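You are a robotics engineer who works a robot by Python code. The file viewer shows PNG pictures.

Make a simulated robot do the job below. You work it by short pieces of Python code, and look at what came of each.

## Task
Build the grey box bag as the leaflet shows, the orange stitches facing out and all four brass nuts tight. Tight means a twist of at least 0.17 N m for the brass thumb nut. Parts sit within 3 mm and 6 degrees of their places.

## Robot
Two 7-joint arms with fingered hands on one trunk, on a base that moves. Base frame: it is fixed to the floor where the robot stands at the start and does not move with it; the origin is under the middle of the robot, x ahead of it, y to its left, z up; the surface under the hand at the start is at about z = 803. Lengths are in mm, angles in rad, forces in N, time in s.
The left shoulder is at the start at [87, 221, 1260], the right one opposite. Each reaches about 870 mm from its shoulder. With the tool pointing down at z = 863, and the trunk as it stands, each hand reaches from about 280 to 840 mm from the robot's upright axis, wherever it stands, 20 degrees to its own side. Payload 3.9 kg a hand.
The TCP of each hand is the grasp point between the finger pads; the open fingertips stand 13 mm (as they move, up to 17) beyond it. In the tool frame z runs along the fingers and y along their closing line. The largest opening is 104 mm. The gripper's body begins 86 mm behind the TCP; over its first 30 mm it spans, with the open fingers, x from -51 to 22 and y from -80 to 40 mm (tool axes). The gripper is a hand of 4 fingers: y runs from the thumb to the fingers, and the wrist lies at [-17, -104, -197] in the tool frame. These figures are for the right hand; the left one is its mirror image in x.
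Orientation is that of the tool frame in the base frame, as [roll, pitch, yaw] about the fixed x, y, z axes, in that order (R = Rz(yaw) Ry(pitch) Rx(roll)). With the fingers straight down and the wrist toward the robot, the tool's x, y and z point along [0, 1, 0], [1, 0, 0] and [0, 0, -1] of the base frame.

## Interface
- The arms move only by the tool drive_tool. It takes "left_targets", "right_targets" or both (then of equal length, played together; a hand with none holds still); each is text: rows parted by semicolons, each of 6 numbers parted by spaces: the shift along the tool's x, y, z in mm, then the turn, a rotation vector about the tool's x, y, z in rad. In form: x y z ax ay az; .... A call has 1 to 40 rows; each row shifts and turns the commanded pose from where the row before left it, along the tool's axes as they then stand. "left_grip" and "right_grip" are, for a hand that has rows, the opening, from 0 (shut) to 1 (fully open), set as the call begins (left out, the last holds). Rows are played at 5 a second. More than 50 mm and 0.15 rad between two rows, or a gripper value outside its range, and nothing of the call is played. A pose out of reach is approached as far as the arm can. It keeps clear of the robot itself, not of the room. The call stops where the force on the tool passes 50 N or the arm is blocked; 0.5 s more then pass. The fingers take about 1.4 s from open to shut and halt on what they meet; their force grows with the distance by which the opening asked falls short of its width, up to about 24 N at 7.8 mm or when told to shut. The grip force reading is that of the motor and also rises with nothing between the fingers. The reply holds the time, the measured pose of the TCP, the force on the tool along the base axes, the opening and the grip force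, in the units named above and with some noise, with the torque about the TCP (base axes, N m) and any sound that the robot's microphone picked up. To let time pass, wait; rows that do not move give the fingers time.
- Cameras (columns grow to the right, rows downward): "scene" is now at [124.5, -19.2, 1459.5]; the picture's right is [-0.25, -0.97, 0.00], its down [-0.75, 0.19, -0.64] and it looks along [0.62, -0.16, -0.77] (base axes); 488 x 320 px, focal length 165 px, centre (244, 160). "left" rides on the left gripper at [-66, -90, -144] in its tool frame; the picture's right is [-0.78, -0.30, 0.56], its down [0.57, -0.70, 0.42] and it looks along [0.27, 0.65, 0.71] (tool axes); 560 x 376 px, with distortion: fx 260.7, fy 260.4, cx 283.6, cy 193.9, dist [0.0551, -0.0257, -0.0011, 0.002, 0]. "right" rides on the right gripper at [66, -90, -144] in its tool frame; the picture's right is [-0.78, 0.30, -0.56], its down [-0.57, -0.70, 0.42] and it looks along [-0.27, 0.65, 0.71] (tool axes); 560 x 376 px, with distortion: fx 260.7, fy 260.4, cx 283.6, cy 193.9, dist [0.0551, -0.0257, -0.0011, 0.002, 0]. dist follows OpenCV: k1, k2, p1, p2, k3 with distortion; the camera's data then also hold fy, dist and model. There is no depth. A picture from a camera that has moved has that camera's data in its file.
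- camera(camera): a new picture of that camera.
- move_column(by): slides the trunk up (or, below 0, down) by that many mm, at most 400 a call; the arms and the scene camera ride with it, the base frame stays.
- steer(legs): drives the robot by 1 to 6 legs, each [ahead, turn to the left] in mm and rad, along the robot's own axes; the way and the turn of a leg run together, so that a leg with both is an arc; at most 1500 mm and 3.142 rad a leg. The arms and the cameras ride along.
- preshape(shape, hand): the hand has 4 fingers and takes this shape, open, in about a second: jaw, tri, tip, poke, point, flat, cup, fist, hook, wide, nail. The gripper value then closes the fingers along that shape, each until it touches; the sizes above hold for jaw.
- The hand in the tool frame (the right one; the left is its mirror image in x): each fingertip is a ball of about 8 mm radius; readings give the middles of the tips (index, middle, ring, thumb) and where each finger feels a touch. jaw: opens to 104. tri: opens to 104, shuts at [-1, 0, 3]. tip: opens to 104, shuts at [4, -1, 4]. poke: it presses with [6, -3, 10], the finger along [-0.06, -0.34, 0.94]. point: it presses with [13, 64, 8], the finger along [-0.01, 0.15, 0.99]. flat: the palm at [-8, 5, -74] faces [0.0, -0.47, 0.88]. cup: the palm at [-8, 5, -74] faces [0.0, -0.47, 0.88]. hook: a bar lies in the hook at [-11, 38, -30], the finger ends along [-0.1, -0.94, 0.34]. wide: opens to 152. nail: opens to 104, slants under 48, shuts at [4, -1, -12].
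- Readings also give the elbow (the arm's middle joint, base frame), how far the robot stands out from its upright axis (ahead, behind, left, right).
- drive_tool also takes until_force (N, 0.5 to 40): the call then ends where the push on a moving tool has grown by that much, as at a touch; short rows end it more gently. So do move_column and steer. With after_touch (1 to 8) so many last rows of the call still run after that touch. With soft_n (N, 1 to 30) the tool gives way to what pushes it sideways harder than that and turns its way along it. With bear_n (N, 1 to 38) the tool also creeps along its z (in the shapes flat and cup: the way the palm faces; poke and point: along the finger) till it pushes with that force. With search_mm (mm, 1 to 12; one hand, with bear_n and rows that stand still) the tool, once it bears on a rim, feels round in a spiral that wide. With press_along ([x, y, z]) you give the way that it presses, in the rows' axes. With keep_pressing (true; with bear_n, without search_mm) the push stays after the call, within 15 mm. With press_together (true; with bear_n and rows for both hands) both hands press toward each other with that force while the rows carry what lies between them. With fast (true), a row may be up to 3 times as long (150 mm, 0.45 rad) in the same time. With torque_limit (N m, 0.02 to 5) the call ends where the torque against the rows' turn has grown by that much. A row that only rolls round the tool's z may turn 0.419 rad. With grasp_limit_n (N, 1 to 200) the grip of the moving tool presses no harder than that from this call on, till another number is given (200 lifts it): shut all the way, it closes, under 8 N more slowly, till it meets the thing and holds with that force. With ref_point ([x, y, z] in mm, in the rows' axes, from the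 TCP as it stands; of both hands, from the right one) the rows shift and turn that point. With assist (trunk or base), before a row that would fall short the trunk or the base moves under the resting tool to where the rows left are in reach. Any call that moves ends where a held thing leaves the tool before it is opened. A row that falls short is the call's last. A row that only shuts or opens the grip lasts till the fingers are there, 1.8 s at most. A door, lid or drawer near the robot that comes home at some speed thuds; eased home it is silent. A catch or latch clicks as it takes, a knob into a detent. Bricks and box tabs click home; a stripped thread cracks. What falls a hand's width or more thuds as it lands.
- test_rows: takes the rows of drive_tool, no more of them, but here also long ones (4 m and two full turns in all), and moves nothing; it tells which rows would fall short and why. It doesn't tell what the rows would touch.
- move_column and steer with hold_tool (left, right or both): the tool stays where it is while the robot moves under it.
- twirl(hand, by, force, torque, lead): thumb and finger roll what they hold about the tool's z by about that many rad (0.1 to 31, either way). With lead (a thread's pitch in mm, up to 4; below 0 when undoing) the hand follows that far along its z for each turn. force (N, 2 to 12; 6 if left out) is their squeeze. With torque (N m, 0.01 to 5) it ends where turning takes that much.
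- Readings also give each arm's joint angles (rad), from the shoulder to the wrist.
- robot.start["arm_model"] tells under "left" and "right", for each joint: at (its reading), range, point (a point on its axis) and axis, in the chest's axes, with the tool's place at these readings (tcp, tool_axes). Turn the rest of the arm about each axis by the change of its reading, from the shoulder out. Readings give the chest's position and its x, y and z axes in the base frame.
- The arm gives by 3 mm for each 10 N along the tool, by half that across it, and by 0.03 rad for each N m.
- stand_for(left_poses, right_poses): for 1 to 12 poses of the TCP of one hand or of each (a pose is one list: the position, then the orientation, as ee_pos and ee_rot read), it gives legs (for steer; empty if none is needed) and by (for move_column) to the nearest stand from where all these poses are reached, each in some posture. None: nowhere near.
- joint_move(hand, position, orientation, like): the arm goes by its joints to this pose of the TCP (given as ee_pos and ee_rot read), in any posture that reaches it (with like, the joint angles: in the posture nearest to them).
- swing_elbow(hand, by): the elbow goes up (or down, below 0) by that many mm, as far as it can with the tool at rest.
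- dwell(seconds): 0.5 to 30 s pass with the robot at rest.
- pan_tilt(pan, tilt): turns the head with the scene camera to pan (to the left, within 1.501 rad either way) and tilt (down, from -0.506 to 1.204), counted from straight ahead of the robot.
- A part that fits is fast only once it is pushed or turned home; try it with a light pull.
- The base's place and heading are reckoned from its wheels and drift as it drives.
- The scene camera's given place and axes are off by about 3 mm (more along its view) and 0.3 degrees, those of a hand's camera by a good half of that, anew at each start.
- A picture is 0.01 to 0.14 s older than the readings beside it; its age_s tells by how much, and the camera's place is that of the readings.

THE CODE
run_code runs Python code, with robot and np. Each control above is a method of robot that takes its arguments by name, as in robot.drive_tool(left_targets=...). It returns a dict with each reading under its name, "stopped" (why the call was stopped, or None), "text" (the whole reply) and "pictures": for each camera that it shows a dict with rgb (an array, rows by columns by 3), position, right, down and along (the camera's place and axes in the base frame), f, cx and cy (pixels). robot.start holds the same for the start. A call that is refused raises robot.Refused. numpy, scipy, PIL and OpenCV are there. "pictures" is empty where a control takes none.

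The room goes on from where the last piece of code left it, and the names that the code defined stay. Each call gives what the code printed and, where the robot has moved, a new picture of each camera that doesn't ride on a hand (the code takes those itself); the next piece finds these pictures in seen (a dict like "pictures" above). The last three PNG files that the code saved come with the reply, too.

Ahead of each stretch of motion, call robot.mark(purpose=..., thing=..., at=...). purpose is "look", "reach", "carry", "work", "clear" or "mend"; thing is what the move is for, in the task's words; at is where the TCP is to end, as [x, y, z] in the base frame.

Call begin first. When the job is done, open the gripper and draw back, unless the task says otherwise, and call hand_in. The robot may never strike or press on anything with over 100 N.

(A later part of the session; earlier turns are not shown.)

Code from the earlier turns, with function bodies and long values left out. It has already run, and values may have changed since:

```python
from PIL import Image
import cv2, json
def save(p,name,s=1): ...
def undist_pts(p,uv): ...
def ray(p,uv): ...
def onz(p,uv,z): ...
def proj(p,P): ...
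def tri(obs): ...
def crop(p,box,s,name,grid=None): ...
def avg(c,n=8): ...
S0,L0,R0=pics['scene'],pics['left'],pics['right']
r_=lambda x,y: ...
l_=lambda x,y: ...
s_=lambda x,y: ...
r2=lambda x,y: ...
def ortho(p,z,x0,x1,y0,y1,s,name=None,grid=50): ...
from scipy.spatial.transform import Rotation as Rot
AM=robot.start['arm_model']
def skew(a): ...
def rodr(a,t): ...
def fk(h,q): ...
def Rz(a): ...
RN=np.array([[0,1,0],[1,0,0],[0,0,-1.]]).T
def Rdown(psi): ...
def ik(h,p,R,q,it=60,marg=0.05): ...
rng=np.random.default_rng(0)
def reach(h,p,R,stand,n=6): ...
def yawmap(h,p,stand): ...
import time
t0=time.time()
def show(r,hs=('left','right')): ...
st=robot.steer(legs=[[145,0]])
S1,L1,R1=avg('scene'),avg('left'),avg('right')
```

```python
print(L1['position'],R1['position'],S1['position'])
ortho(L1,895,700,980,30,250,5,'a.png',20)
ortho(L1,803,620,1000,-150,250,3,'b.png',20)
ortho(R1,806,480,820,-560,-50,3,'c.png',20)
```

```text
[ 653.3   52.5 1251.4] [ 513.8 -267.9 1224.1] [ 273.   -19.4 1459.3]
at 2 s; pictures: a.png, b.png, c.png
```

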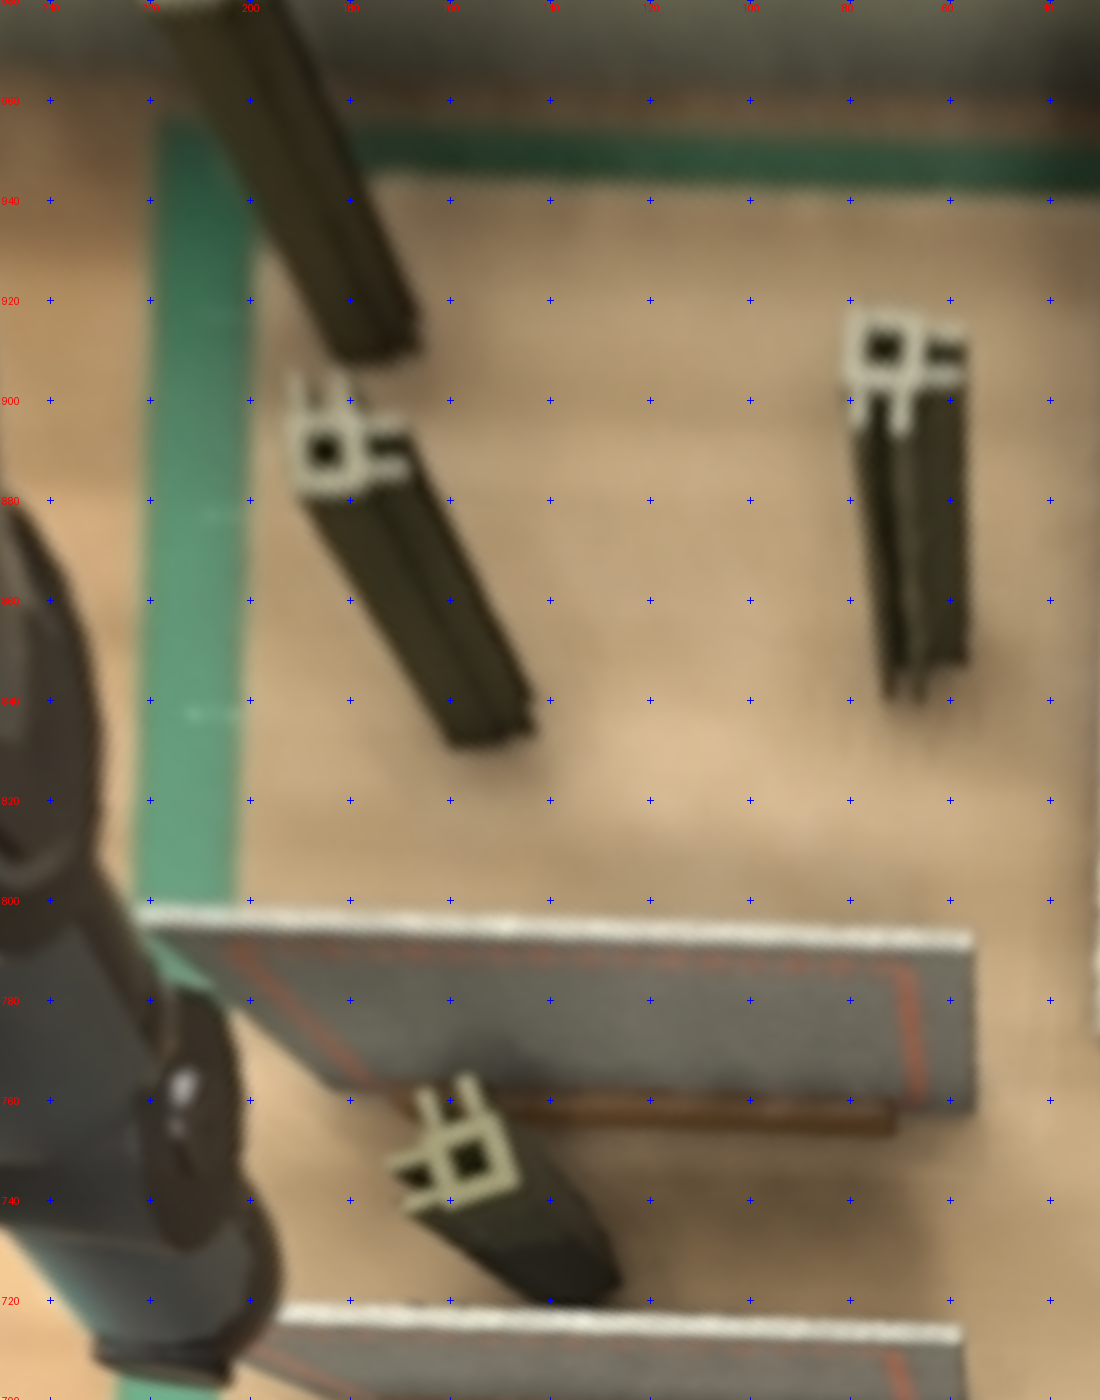

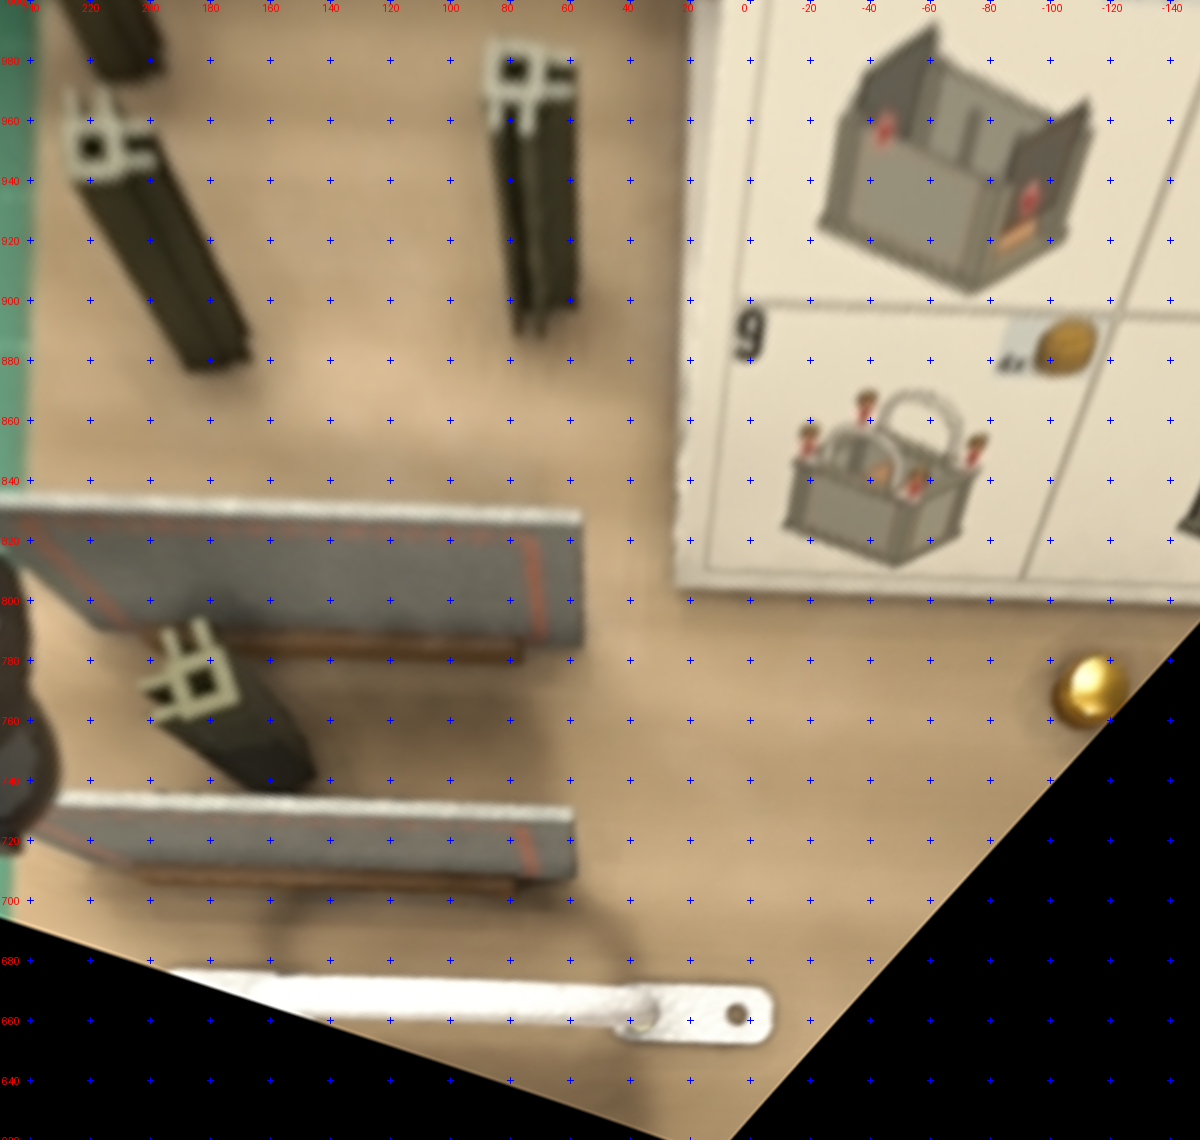

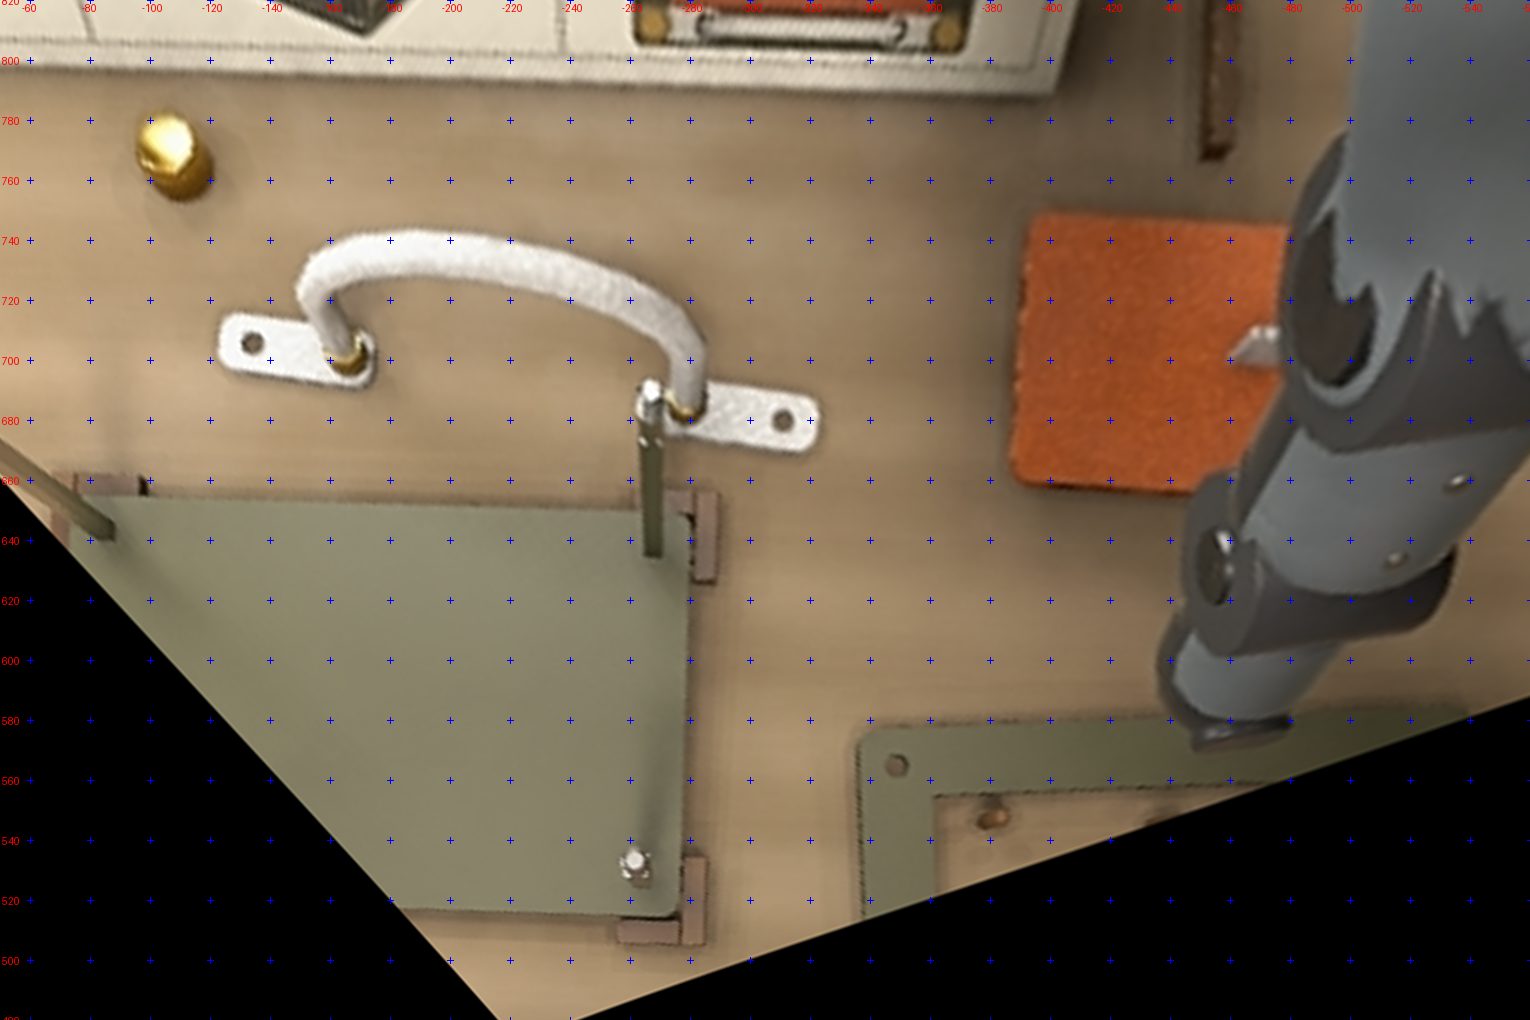

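```python
crop(L1,(210,40,400,270),6,'a.png',10)
crop(L0,(210,10,400,200),6,'b.png',10)
ortho(L1,895,940,1030,160,250,10,'c.png',10)
```

```text
at 2 s; pictures: a.png, b.png, c.png
```

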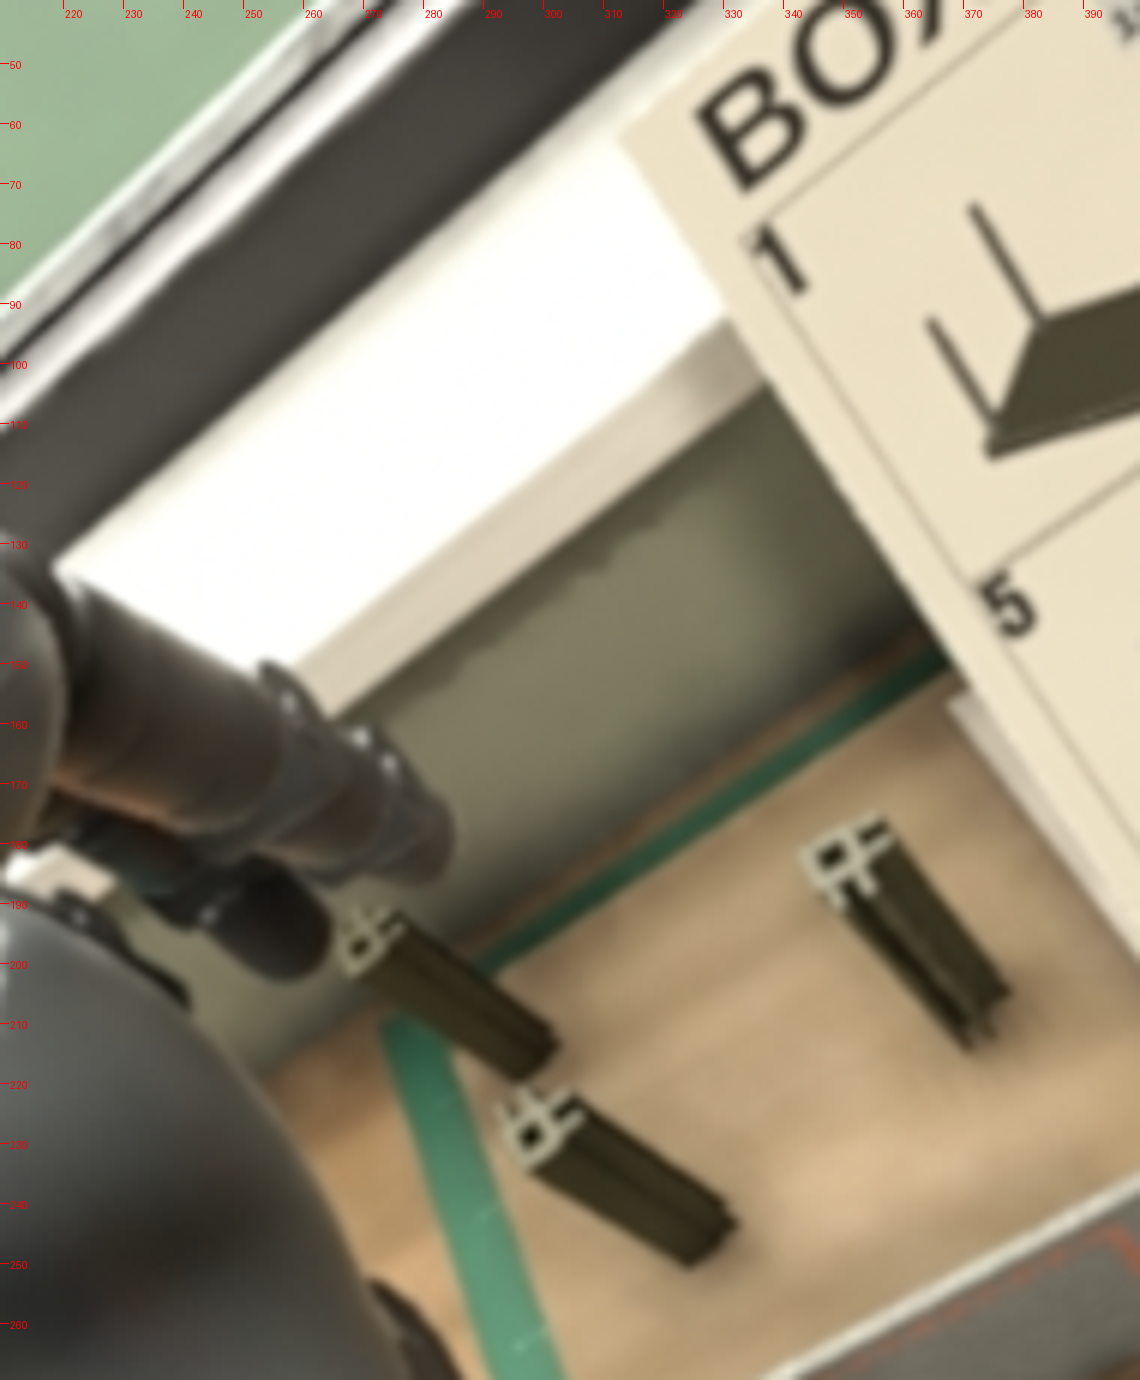

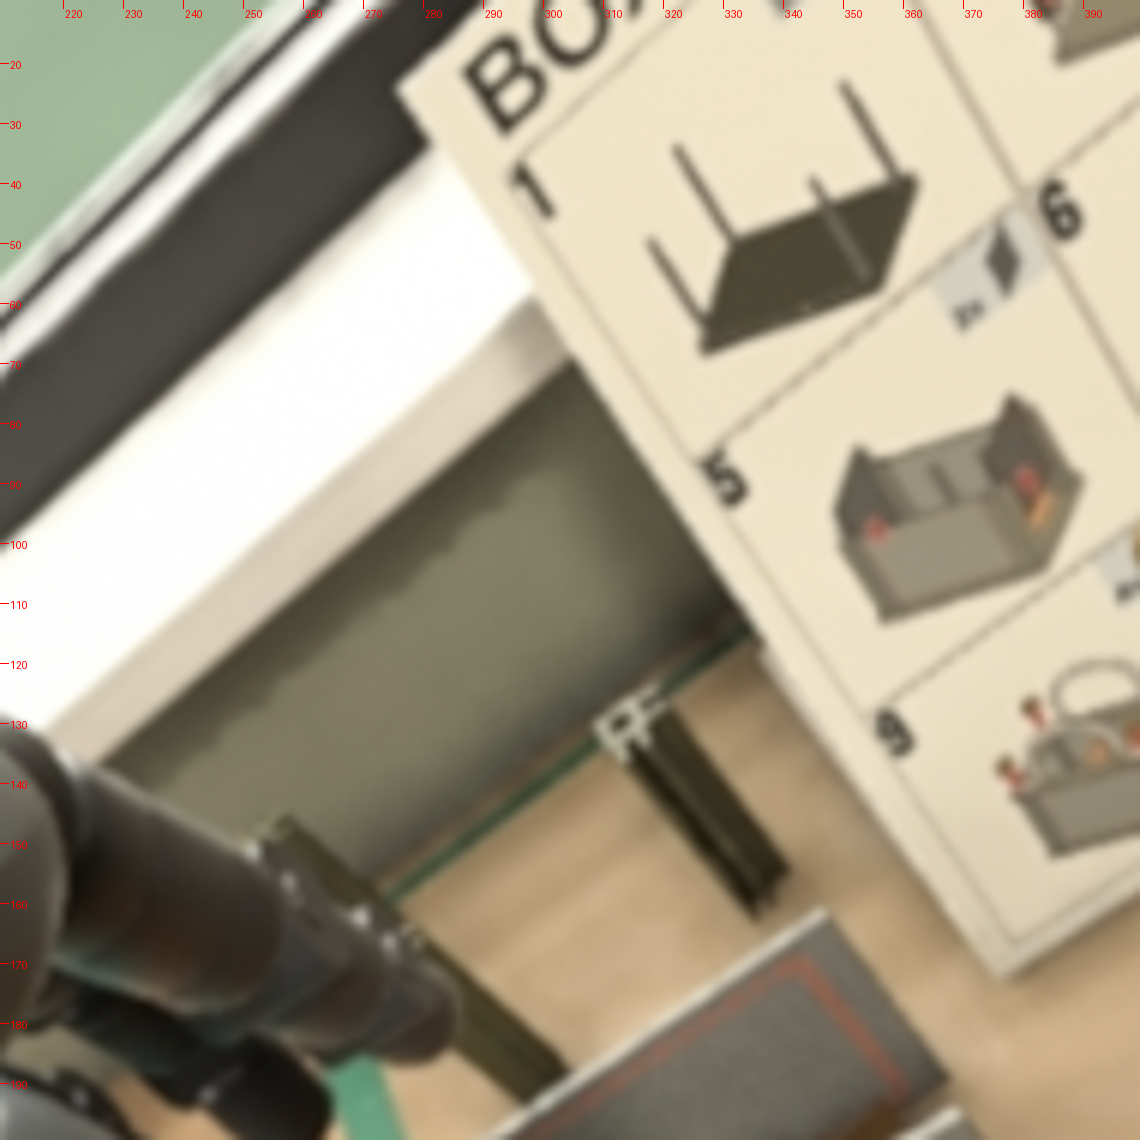

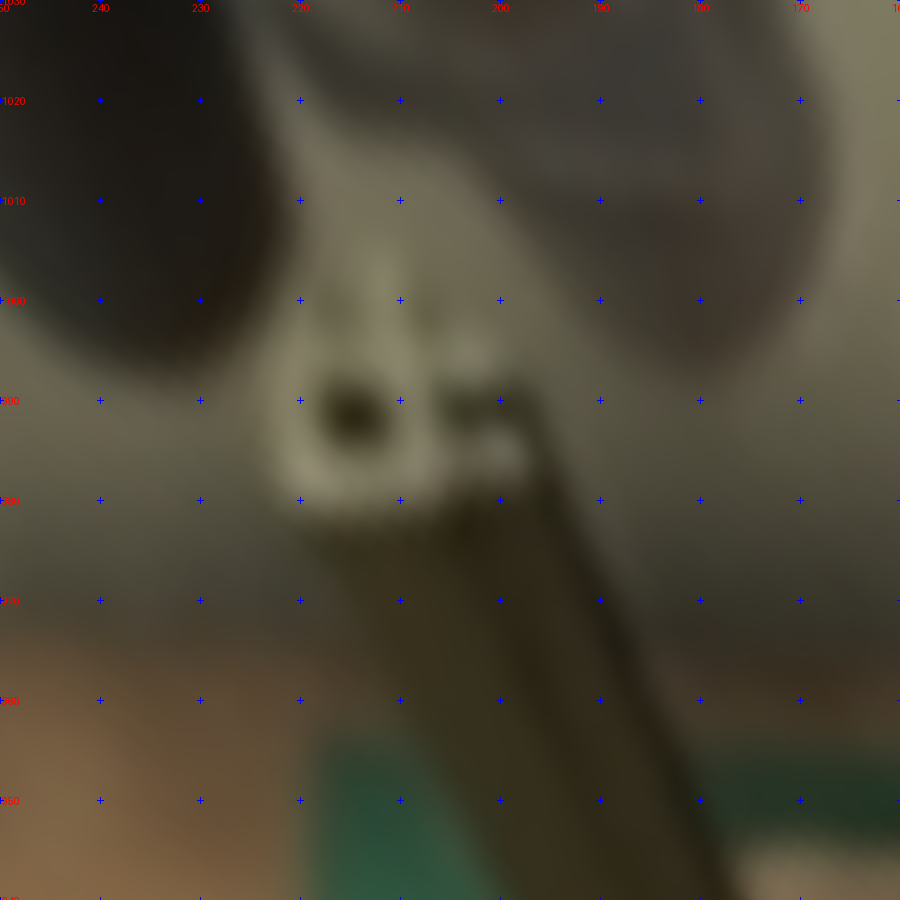

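```python
def shifted(p,d):
    q=dict(p); q['position']=p['position']+np.array(d); return q
L0s,R0s,S0s=[shifted(p,[-6,0,0]) for p in (L0,R0,S0)]
def edge(p1,a,b,p2,c):
    n=np.cross(ray(p1,a)[0],ray(p1,b)[0]); out=[]
    for u in c:
        d=ray(p2,u)[0]; out.append(p2['position']+d*((p1['position']-p2['position'])@n)/(d@n))
    return np.array(out)
print('sill top edge',edge(L1,(210+724/6,40+316/6),(210+290/6,40+668/6),L0s,[(210+533/6,10+296/6),(210+50/6,10+722/6)]))
print('sill low edge',edge(L1,(210+768/6,40+384/6),(210+335/6,40+714/6),L0s,[(210+575/6,10+358/6),(210+100/6,10+765/6)]))
print('wall',onz(L1,(210+300/6,40+1055/6),803),onz(L1,(210+880/6,40+650/6),803))
print('leaflet TL',tri([(L1,(210+617/6,40+140/6)),(L0s,(210+395/6,10+88/6))]))
robot.mark(purpose='reach',thing='corner post',at=[748,156,885])
st=robot.preshape(shape='tip',hand='left')
print(st['text'])
L1b=avg('left'); save(L1b,'a.png',2.5)
```

```text
sill top edge [[1025.4   15.2  970.7]
 [1022.6  240.5  975.2]]
sill low edge [[1022.6   14.8  944.8]
 [1039.9  247.4  938.4]]
wall [1046.4  298.3  803. ] [1039.5   24.6  803. ]
leaflet TL (array([ 939. ,   22.3, 1082.7]), array([0.3, 0.3]))
time: 2.7
left_ee_pos: [740.3, 118.4, 1109.0]
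left_ee_rot: [-3.141, 0.002, 1.572]
left_contact_force: [0.3, -0.8, 0.1]
left_moment: [-0.05, -0.03, 0.01]
left_width: 98.1
left_grasp_force: 0.1
left_shape: tip
left_fingertips: [[-11.1, 57.5, 2.7], [11.2, -3.0, -40.8], [30.3, -6.9, -49.4], [-0.9, -60.2, 1.0]]
left_joint angles: [0.937, 0.918, -0.761, 2.065, 0.791, -1.587, 1.105]
left_elbow: [445.5, 403.6, 1179.2]
right_ee_pos: [602.7, -332.3, 1082.2]
right_ee_rot: [-3.139, 0.0, 1.571]
right_contact_force: [-0.5, -1.1, -0.3]
right_moment: [0.0, -0.02, 0.01]
right_width: 103.6
right_grasp_force: 0.0
right_shape: jaw
right_fingertips: [[12.9, 59.4, 2.4], [-11.3, 59.8, 4.0], [-34.6, 59.9, -0.1], [-0.2, -60.1, 1.0]]
right_joint angles: [0.159, 2.56, -0.524, 2.51, 1.084, -0.23, 1.363]
right_elbow: [218.5, -394.9, 1485.8]
trunk travel left (down, up): [-705.0, 235.0]
robot x, y, heading: [147.3, -3.7, 0.001]
stands out: [662.0, 235.0, 477.0, 468.0]
chest position: [146.2, -0.8, 1251.1]
chest axes: [[1.0, 0.0003, 0.0002], [-0.0003, 1.0, 0.0], [-0.0002, 0.0, 1.0]]
head pan, tilt: [-0.251, 0.88]
at 3 s; pictures: scene, a.png
```

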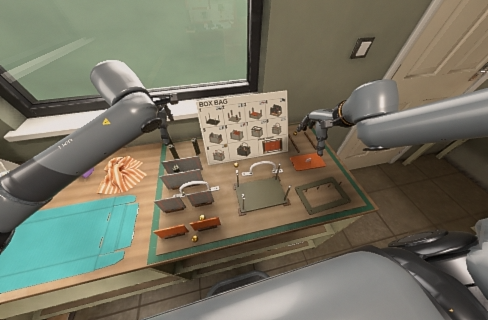

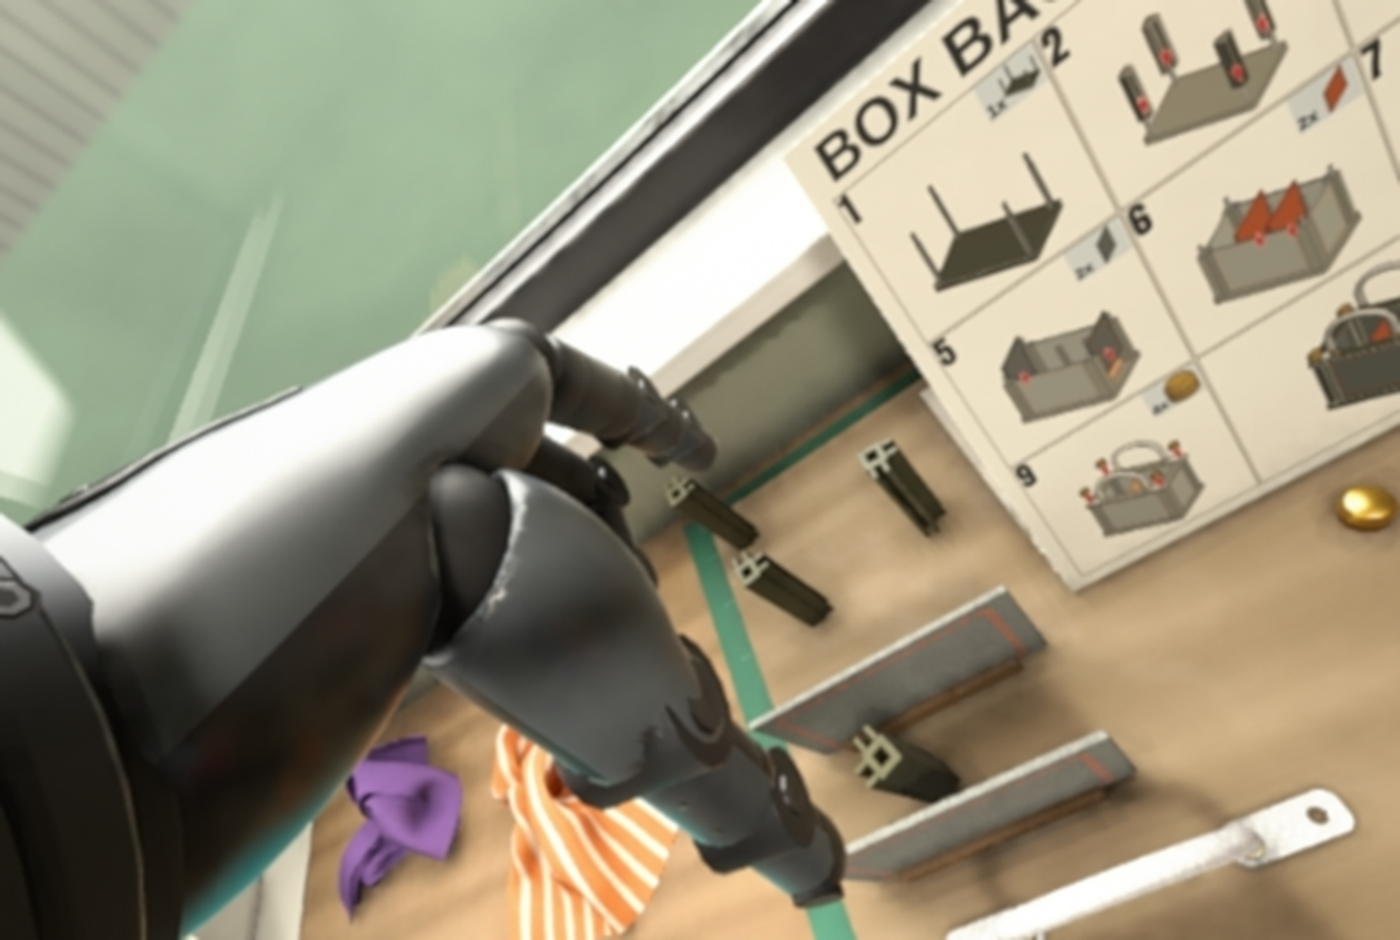

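```python
from scipy.spatial.transform import Slerp
def pose(r,h): return np.array(r[h+'_ee_pos'],float),Rot.from_euler('xyz',r[h+'_ee_rot']).as_matrix()
MOUNT={}
for h,p in (('left',L0),('right',R0)):
    t,R=pose(robot.start,h)
    Rc=np.stack([p['right'],p['down'],p['along']],1)
    MOUNT[h]=(R.T@(p['position']-t),R.T@Rc)
    print(h,MOUNT[h][0],np.round(MOUNT[h][1].T,3).tolist())
CAM0={'left':L0,'right':R0}
def vcam(h,t,R):
    q={k:v for k,v in CAM0[h].items() if k!='rgb'}
    q['position']=t+R@MOUNT[h][0]; Rc=R@MOUNT[h][1]
    q['right'],q['down'],q['along']=Rc.T
    return q
def dense(start,wps,blend=30):
    P=[start[0]]+[np.array(w[0],float) for w in wps]; Rs=[start[1]]+[w[1] for w in wps]
    RS=Rot.from_matrix(np.array(Rs))
    seg=[max(np.linalg.norm(P[i+1]-P[i]),(RS[i+1]*RS[i].inv()).magnitude()*333,1e-3) for i in range(len(P)-1)]
    s=np.r_[0,np.cumsum(seg)]; n=max(int(s[-1]/1.0),8)+1
    ss=np.linspace(0,s[-1],n)
    pp=np.stack([np.interp(ss,s,np.array(P)[:,k]) for k in range(3)],1)
    qq=Slerp(s,RS)(ss).as_quat()
    for i in range(1,n):
        if qq[i]@qq[i-1]<0: qq[i]*=-1
    if blend>0 and len(P)>2:
        X=np.hstack([pp,qq]); Y=X.copy()
        for i in range(n):
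            w=min(int(blend),i,n-1-i); Y[i]=X[i-w:i+w+1].mean(0)
        pp,qq=Y[:,:3],Y[:,3:]
    return pp,Rot.from_quat(qq)
def arclen(pp,RR):
    d=np.maximum(np.linalg.norm(np.diff(pp,axis=0),axis=1),(RR[1:]*RR[:-1].inv()).magnitude()*333)
    return np.r_[0,np.cumsum(d+1e-9)]
def profile(L,v,a,n=None):
    if n is None:
        n=1
        while True:
            w=np.minimum(np.minimum(a*(np.arange(n)+1),a*(n-np.arange(n))),v)
            if w.sum()>=L: break
            n+=1
    w=np.minimum(np.minimum(a*(np.arange(n)+1),a*(n-np.arange(n))),v).astype(float)
    return np.cumsum(w)/w.sum()*L
def torows(start,poses):
    t,R=start; rows=[]
    for p,Rn in poses:
        rows.append(np.r_[R.T@(p-t),Rot.from_matrix(R.T@Rn).as_rotvec()]); t,R=p,Rn
    return rows
def txt(rows): return '; '.join(' '.join(f'{x:.5f}' for x in r) for r in rows)
def plan(v=42,a=12,blend=30,**hw):
    D={h:dense(pose(st,h),w,blend) for h,w in hw.items()}
    S={h:arclen(*D[h]) for h in D}
    n=max(len(profile(S[h][-1],v,a)) for h in D); out={}
    for h in D:
        pp,RR=D[h]; s=np.clip(profile(S[h][-1],v,a,n),0,S[h][-1])
        P=np.stack([np.interp(s,S[h],pp[:,k]) for k in range(3)],1); Rm=Slerp(S[h],RR)(s).as_matrix()
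        out[h+'_targets']=txt(torows(pose(st,h),list(zip(P,Rm))))
    return out
def go(pl,quiet=False,**kw):
    global st
    st=robot.drive_tool(**pl,**kw)
    if not quiet:
        hs=[k[:-8] for k in pl]; show(st,hs)
        extra=[l for l in st['text'].split('\n') if not l.startswith(('time','left_','right_','trunk travel','robot x','stands out','chest','head pan'))]
        if extra: print('\n'.join(extra))
        for h in hs:
            for k in st:
                if k.startswith(h) and ('touch' in k or 'mean' in k or 'feel' in k): print(k,st[k])
    return st
def test(pl): 
    print(len(list(pl.values())[0].split(';')),'rows:',robot.test_rows(**pl)['text'])
ROD={'FL':np.array([533.5,-82.5]),'FR':np.array([529,-262.5]),'BL':np.array([641,-87]),'BR':np.array([637,-267.5])}
for psi,t in [(40,(520,-470,950)),(50,(520,-460,950)),(60,(520,-440,950))]:
    c=vcam('right',np.array(t,float),Rdown(psi)); print(psi,c['position'],{k:proj(c,[[*v,935],[*v,808]]).round().tolist() for k,v in ROD.items()})
```

```text
left [ -65.8  -89.6 -144.3] [[-0.775, -0.297, 0.558], [0.573, -0.702, 0.423], [0.266, 0.648, 0.714]]
right [  64.5  -89.6 -143. ] [[-0.777, 0.296, -0.556], [-0.572, -0.701, 0.425], [-0.264, 0.648, 0.714]]
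40 [ 409.9 -478.1 1093. ] {'FL': [[133.0, -98.0], [119.0, 12.0]], 'FR': [[185.0, 32.0], [156.0, 121.0]], 'BL': [[224.0, -51.0], [194.0, 34.0]], 'BR': [[277.0, 58.0], [232.0, 125.0]]}
50 [ 413.  -487.1 1093. ] {'FL': [[197.0, -59.0], [171.0, 34.0]], 'FR': [[224.0, 53.0], [187.0, 131.0]], 'BL': [[272.0, -13.0], [235.0, 58.0]], 'BR': [[307.0, 84.0], [257.0, 143.0]]}
60 [ 419.3 -485.3 1093. ] {'FL': [[248.0, -18.0], [213.0, 60.0]], 'FR': [[257.0, 80.0], [212.0, 149.0]], 'BL': [[311.0, 26.0], [268.0, 87.0]], 'BR': [[334.0, 117.0], [278.0, 168.0]]}
at 3 s; pictures: none, as the robot has not moved
```

```python
def Rx(a): return Rot.from_euler('x',a,degrees=True).as_matrix()
def Ry(a): return Rot.from_euler('y',a,degrees=True).as_matrix()
def from_cam(h,C,R): return np.array(C,float)-R@MOUNT[h][0]
for psi,pit,rol in [(40,20,0),(45,25,0),(40,25,15),(40,20,25),(35,30,20)]:
    R=Rz(psi)@Ry(-pit)@Rx(rol)@RN; C=(420,-450,1060); t=from_cam('right',C,R)
    c=vcam('right',t,R); print(psi,pit,rol,'tcp',t,'wrist',t+R@[-17,-104,-197],{k:proj(c,[[*v,1030],[*v,935],[*v,808]]).round().astype(int).tolist() for k,v in ROD.items()})
    test(plan(right=[(t,R)]))
pl=plan(left=[((752,158,960),Rdown(-72))]); test(pl)
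```

```text
40 20 0 tcp [ 563.4 -413.9  956.3] wrist [ 447.8 -533.  1105.8] {'FL': [[112, -108], [80, -5], [51, 94]], 'FR': [[192, -9], [137, 110], [89, 208]], 'BL': [[210, -28], [176, 44], [141, 116]], 'BR': [[290, 63], [237, 136], [186, 205]]}
9 rows: every row is in reach
right fingertips at the last pose, as now bent (base frame): [[599.0, -368.0, 974.0], [615.0, -385.0, 973.0], [629.0, -404.0, 977.0], [521.0, -450.0, 935.0]]
45 25 0 tcp [ 565.7 -395.5  968.3] wrist [ 452.2 -533.  1102.9] {'FL': [[136, -45], [101, 41], [65, 128]], 'FR': [[204, 39], [145, 143], [89, 238]], 'BL': [[221, 24], [186, 84], [149, 149]], 'BR': [[293, 102], [241, 168], [187, 236]]}
10 rows: every row is in reach
right fingertips at the last pose, as now bent (base frame): [[596.0, -348.0, 991.0], [613.0, -363.0, 990.0], [629.0, -382.0, 994.0], [528.0, -433.0, 942.0]]
40 25 15 tcp [ 548.6 -375.2  957.6] wrist [ 459.5 -537.9 1082.1] {'FL': [[138, 13], [124, 96], [108, 181]], 'FR': [[211, 70], [178, 178], [146, 276]], 'BL': [[224, 52], [203, 116], [182, 183]], 'BR': [[306, 107], [268, 183], [231, 258]]}
10 rows: every row is in reach
right fingertips at the last pose, as now bent (base frame): [[581.0, -331.0, 983.0], [598.0, -345.0, 977.0], [615.0, -363.0, 975.0], [507.0, -409.0, 931.0]]
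40 20 25 tcp [ 524.3 -359.9  943.2] wrist [ 468.  -536.  1068.7] {'FL': [[169, 30], [166, 112], [163, 190]], 'FR': [[240, 72], [221, 181], [205, 274]], 'BL': [[250, 52], [238, 118], [226, 185]], 'BR': [[338, 92], [308, 175], [280, 252]]}
11 rows: every row is in reach
right fingertips at the last pose, as now bent (base frame): [[558.0, -315.0, 966.0], [575.0, -328.0, 956.0], [592.0, -344.0, 950.0], [481.0, -395.0, 922.0]]
35 30 20 tcp [ 554.3 -370.3  969.3] wrist [ 454.9 -541.6 1072.6] {'FL': [[113, 48], [101, 130], [89, 216]], 'FR': [[190, 98], [162, 207], [134, 313]], 'BL': [[201, 80], [185, 143], [167, 212]], 'BR': [[286, 126], [256, 203], [224, 284]]}
10 rows: every row is in reach
right fingertips at the last pose, as now bent (base frame): [[589.0, -331.0, 1000.0], [605.0, -346.0, 993.0], [621.0, -364.0, 989.0], [512.0, -399.0, 938.0]]
13 rows: every row is in reach
left fingertips at the last pose, as now bent (base frame): [[759.0, 100.0, 956.0], [762.0, 165.0, 1001.0], [779.0, 175.0, 1009.0], [734.0, 216.0, 959.0]]
at 3 s; pictures: scene
```

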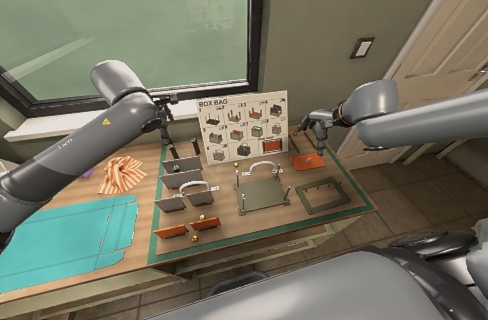

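```python
RW=Rz(40)@Ry(-25)@Rx(10)@RN; TW=from_cam('right',(420,-450,1052),RW); print(TW)
robot.mark(purpose='reach',thing='corner post',at=[752,158,945])
pl=plan(left=[((752,158,945),Rdown(-72))],right=[(TW,RW)])
go(pl,left_grip=0.45,right_grip=0.3)
print(st['text'])
L2,R2=avg('left'),avg('right')
save(L2,'a.png',2.5); save(R2,'b.png',2.5)
```

```text
[ 556.3 -386.2  952.1]
t 5.8 stopped None
left [752.5 158.1 941.8] [3.138, -0.003, 0.311] F [ 0.4 -0.2 -0.4] M [0.02, 0.01, -0.02] w 46.8 g 0.1
right [ 556.6 -386.6  952.3] [2.701, -0.16, 2.341] F [0.  0.9 0.3] M [0.0, -0.04, 0.01] w 30.9 g 0.1
left joints allow a turn about the tool's z of: [2.443, -2.443]
right joints allow a turn about the tool's z of: [0.524, -6.283]
time: 5.8
left_ee_pos: [752.5, 158.1, 941.8]
left_ee_rot: [3.138, -0.003, 0.311]
left_contact_force: [0.4, -0.2, -0.4]
left_moment: [0.02, 0.01, -0.02]
left_width: 46.8
left_grasp_force: 0.1
left_shape: tip
left_fingertips: [[-11.1, 29.5, 3.8], [10.6, -2.7, -45.8], [29.9, -7.2, -52.9], [0.5, -31.6, 2.3]]
left_joint angles: [0.766, 0.92, -0.74, 1.627, 1.546, -1.11, -0.649]
left_elbow: [418.6, 414.8, 1145.9]
right_ee_pos: [556.6, -386.6, 952.3]
right_ee_rot: [2.701, -0.16, 2.341]
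right_contact_force: [0.0, 0.9, 0.3]
right_moment: [0.0, -0.04, 0.01]
right_width: 30.9
right_grasp_force: 0.1
right_shape: jaw
right_fingertips: [[8.6, 22.5, 4.2], [-10.5, 24.1, 4.1], [-32.0, 23.4, 1.5], [-0.1, -23.8, 2.7]]
right_joint angles: [0.702, 1.984, -1.702, 1.981, 0.531, 0.761, 0.735]
right_elbow: [222.1, -500.5, 1341.7]
left joints allow a turn about the tool's z of: [2.443, -2.443]
right joints allow a turn about the tool's z of: [0.524, -6.283]
trunk travel left (down, up): [-705.0, 235.0]
robot x, y, heading: [147.3, -3.7, 0.001]
stands out: [662.0, 235.0, 493.0, 595.0]
chest position: [146.7, -0.8, 1251.1]
chest axes: [[1.0, 0.0003, -0.0002], [-0.0003, 1.0, 0.0], [0.0002, 0.0, 1.0]]
head pan, tilt: [-0.251, 0.88]
at 6 s; pictures: scene, a.png, b.png
```

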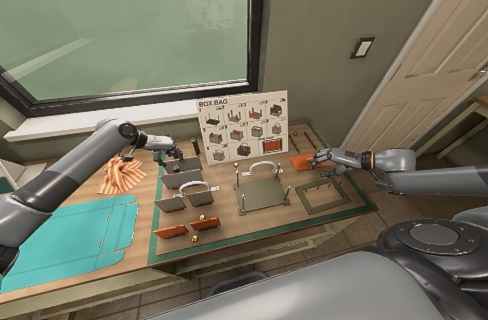

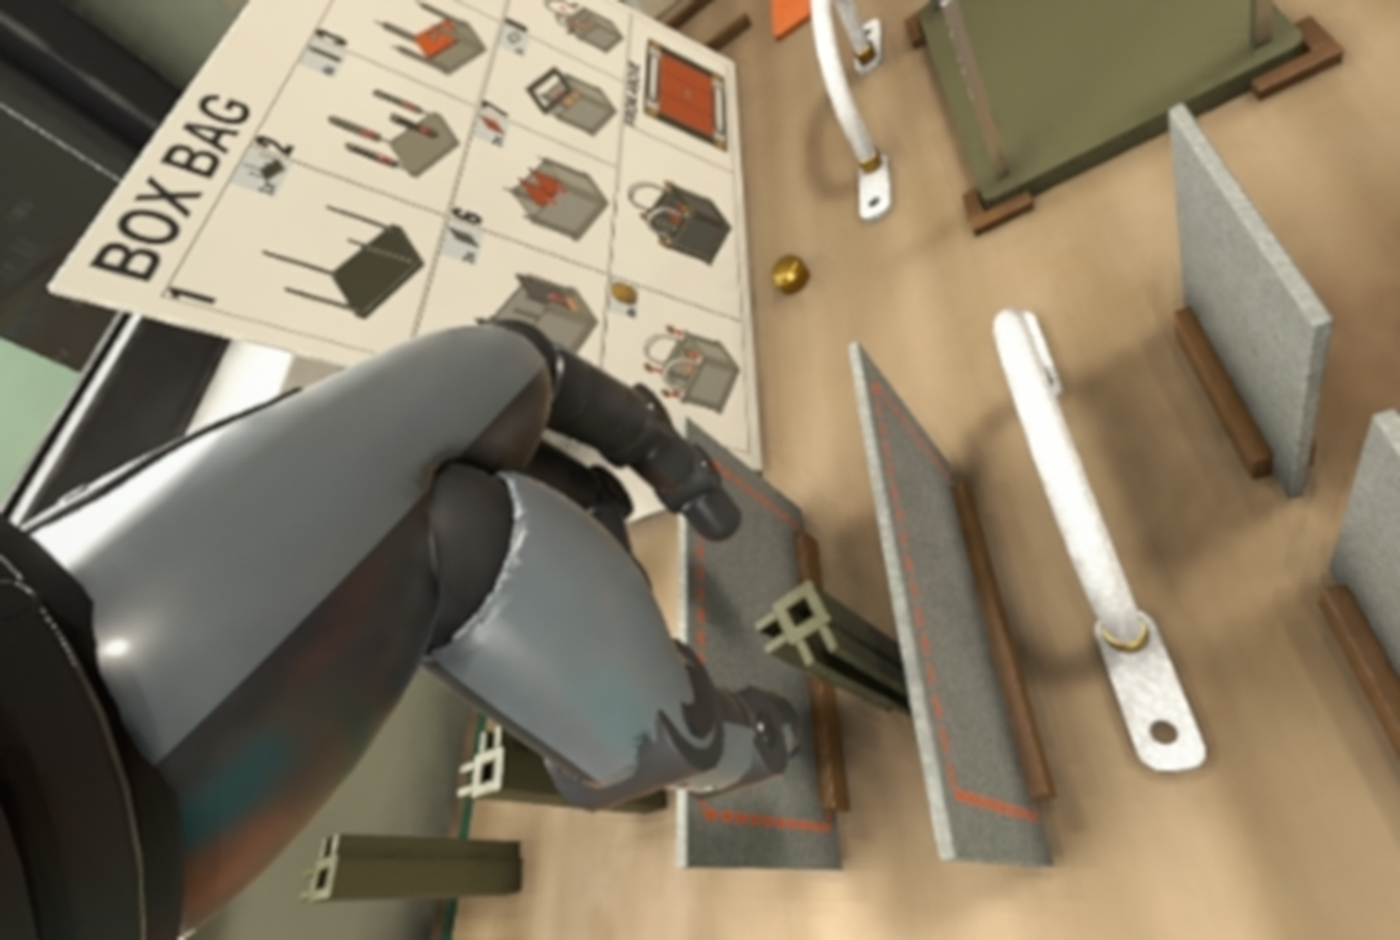

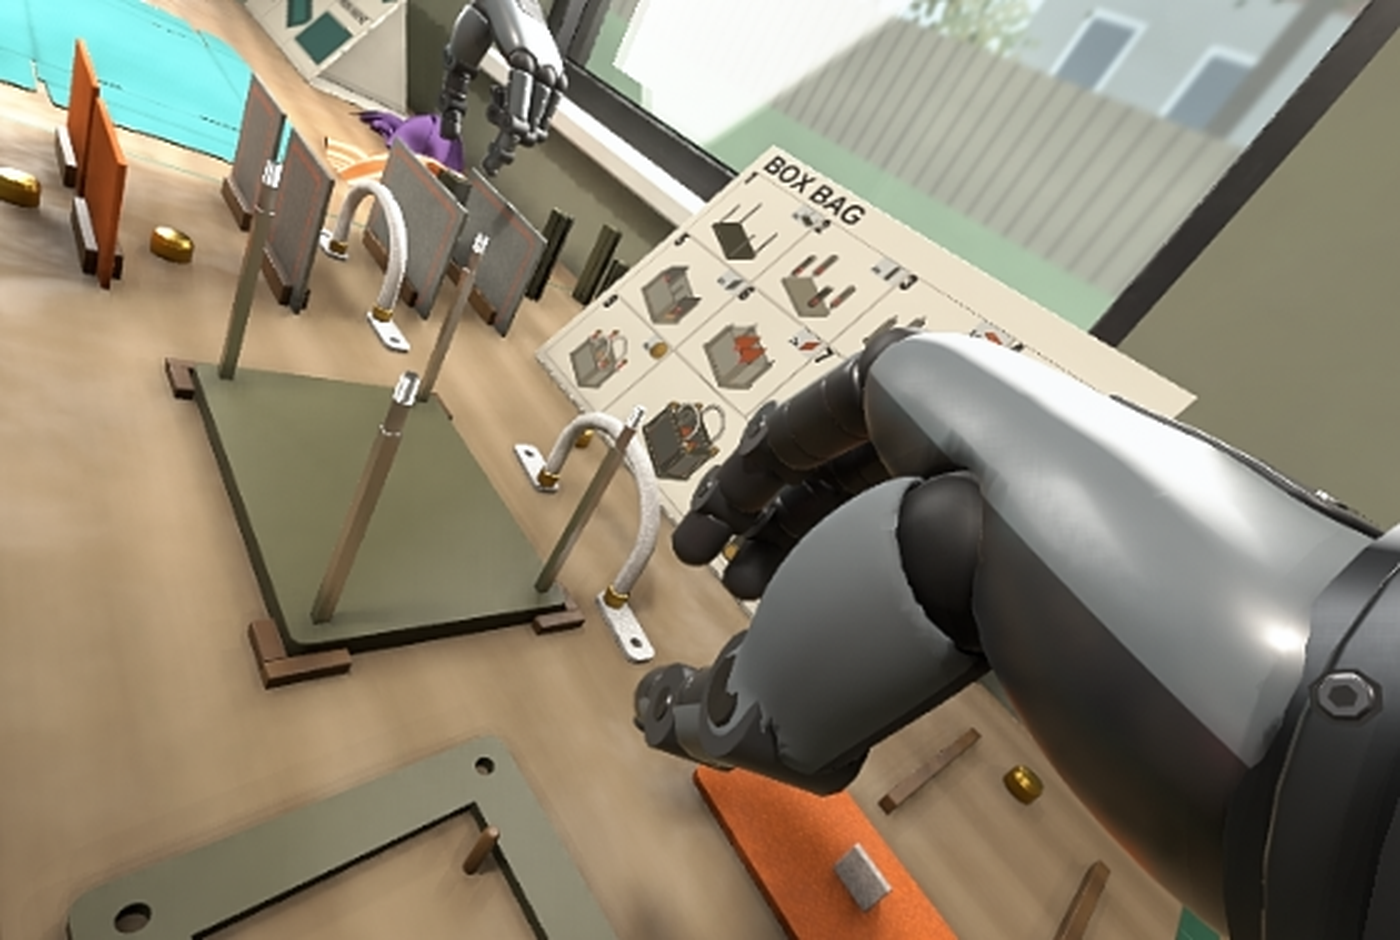

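```python
from PIL import ImageDraw
def tiles(items,name,half=12,s=8,cols=7):
    # items: (label,pic,uv); cross at uv
    n=len(items); W=2*half*s; rows=(n+cols-1)//cols
    out=Image.new('RGB',(cols*W,rows*W))
    for i,(lab,p,uv) in enumerate(items):
        g=(np.arange(W)+.5)/s-half
        U,V=np.meshgrid(g+uv[0]-.5,g+uv[1]-.5)
        t=Image.fromarray(cv2.remap(p['rgb'],U.astype(np.float32),V.astype(np.float32),cv2.INTER_CUBIC))
        d=ImageDraw.Draw(t); c=W/2
        for a,b in ((3,14),(-3,-14)):
            d.line([(c+a,c),(c+b,c)],fill=(255,0,0)); d.line([(c,c+a),(c,c+b)],fill=(255,0,0))
        d.rectangle([0,0,W-1,W-1],outline=(0,0,0)); d.rectangle([0,0,7*len(lab)+4,12],fill=(0,0,0)); d.text((2,1),lab,fill=(255,255,0))
        out.paste(t,((i%cols)*W,(i//cols)*W))
    out.save(name)
V={'L0':L0s,'R0':R0s,'L1':L1b,'R1':R1,'L2':L2,'R2':R2}
OBS={
'h1R':{'L0':l_(888,516),'R0':r_(286,217),'L1':(1317/2.5,816/2.5),'R2':(394/2.5,342/2.5)},
'h1L':{'L0':l_(442,753),'L2':(1163/2.5,732/2.5)},
'h2L':{'L0':l_(1201,183),'R0':r_(781,437),'R1':(231/2.5,424/2.5),'L2':(874/2.5,202/2.5),'R2':(528/2.5,454/2.5)},
'h2R':{'R0':r_(1153,765),'R1':(474/2.5,617/2.5),'R2':(636/2.5,642/2.5)},
'frBL':{'R0':r2(351,400),'R1':(420/2.5,833/2.5),'R2':(485/2.5,766/2.5)},
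'frFL':{'R0':r2(193,712),'R2':(132/2.5,917/2.5)},
'P1':{'L0':l_(312,465),'L1':(876/2.5,762/2.5),'L2':(799/2.5,610/2.5)},
'P2':{'L1':(746/2.5,571/2.5),'L2':(485/2.5,771/2.5)},
'P3':{'L0':l_(333,97),'L1':(872/2.5,457/2.5)},
'P4':{'L1':(674/2.5,492/2.5),'L2':(322/2.5,879/2.5)},
}
def refine_dark(p,uv,r=3.5):
    g=p['rgb'].astype(float).mean(2); uv=np.array(uv,float)
    for _ in range(6):
        s=np.linspace(-r,r,29); U,W=np.meshgrid(s,s); m=(U**2+W**2<=r*r)
        t=cv2.remap(g.astype(np.float32),(U+uv[0]-.5).astype(np.float32),(W+uv[1]-.5).astype(np.float32),cv2.INTER_LINEAR)
        hi=np.percentile(t[m],90); lo=t[m].min(); w=np.clip((hi+lo)/2+0.15*(hi-lo)-t,0,0.4*(hi-lo))*m
        uv+=[(w*U).sum()/w.sum(),(w*W).sum()/w.sum()]
    return uv
it=[]
for k,o in OBS.items():
    for v in o:
        r=2.6 if k.startswith('P') else 4.5
        if (k,v) in (('h1L','L2'),('frFL','R2')): r=9
        if (k,v) in (('P1','L2'),('P1','L1')): r=4
        if (k,v) in (('h1R','R2'),('h2L','R2'),('h2L','L2')): r=3
        if (k,v) in (('P4','L2'),('P2','L2')): r=2
        o[v]=refine_dark(V[v],o[v],r); it.append((k+' '+v,V[v],o[v]))
    print(k,tri([(V[v],o[v]) for v in o]))
tiles(it,'a.png')
crop(R2,(60,50,280,280),6,'b.png',10)
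```

```text
h1R (array([661.4,   5.3, 805.4]), array([1.2, 2.3, 0.6, 0.9]))
h1L (array([665.4, 182.3, 812.5]), array([1.1, 1.1]))
h2L (array([ 703.1, -135.2,  812.8]), array([0.9, 5. , 1.2, 2.6, 3. ]))
h2R (array([ 672.2, -309.5,  816.4]), array([7.4, 3.1, 4.5]))
frBL (array([ 562. , -346.2,  821.8]), array([3.7, 2.1, 2.1]))
frFL (array([ 456.7, -349.7,  822.3]), array([2.7, 2.7]))
P1 (array([742.9, 151.5, 910.6]), array([1.5, 1.4, 0.8]))
P2 (array([878.7, 179.1, 911.8]), array([0.6, 0.6]))
P3 (array([904.7,  72.9, 904. ]), array([0.3, 0.3]))
P4 (array([973.4, 207.2, 911.4]), array([0.8, 0.8]))
at 6 s; pictures: a.png, b.png
```

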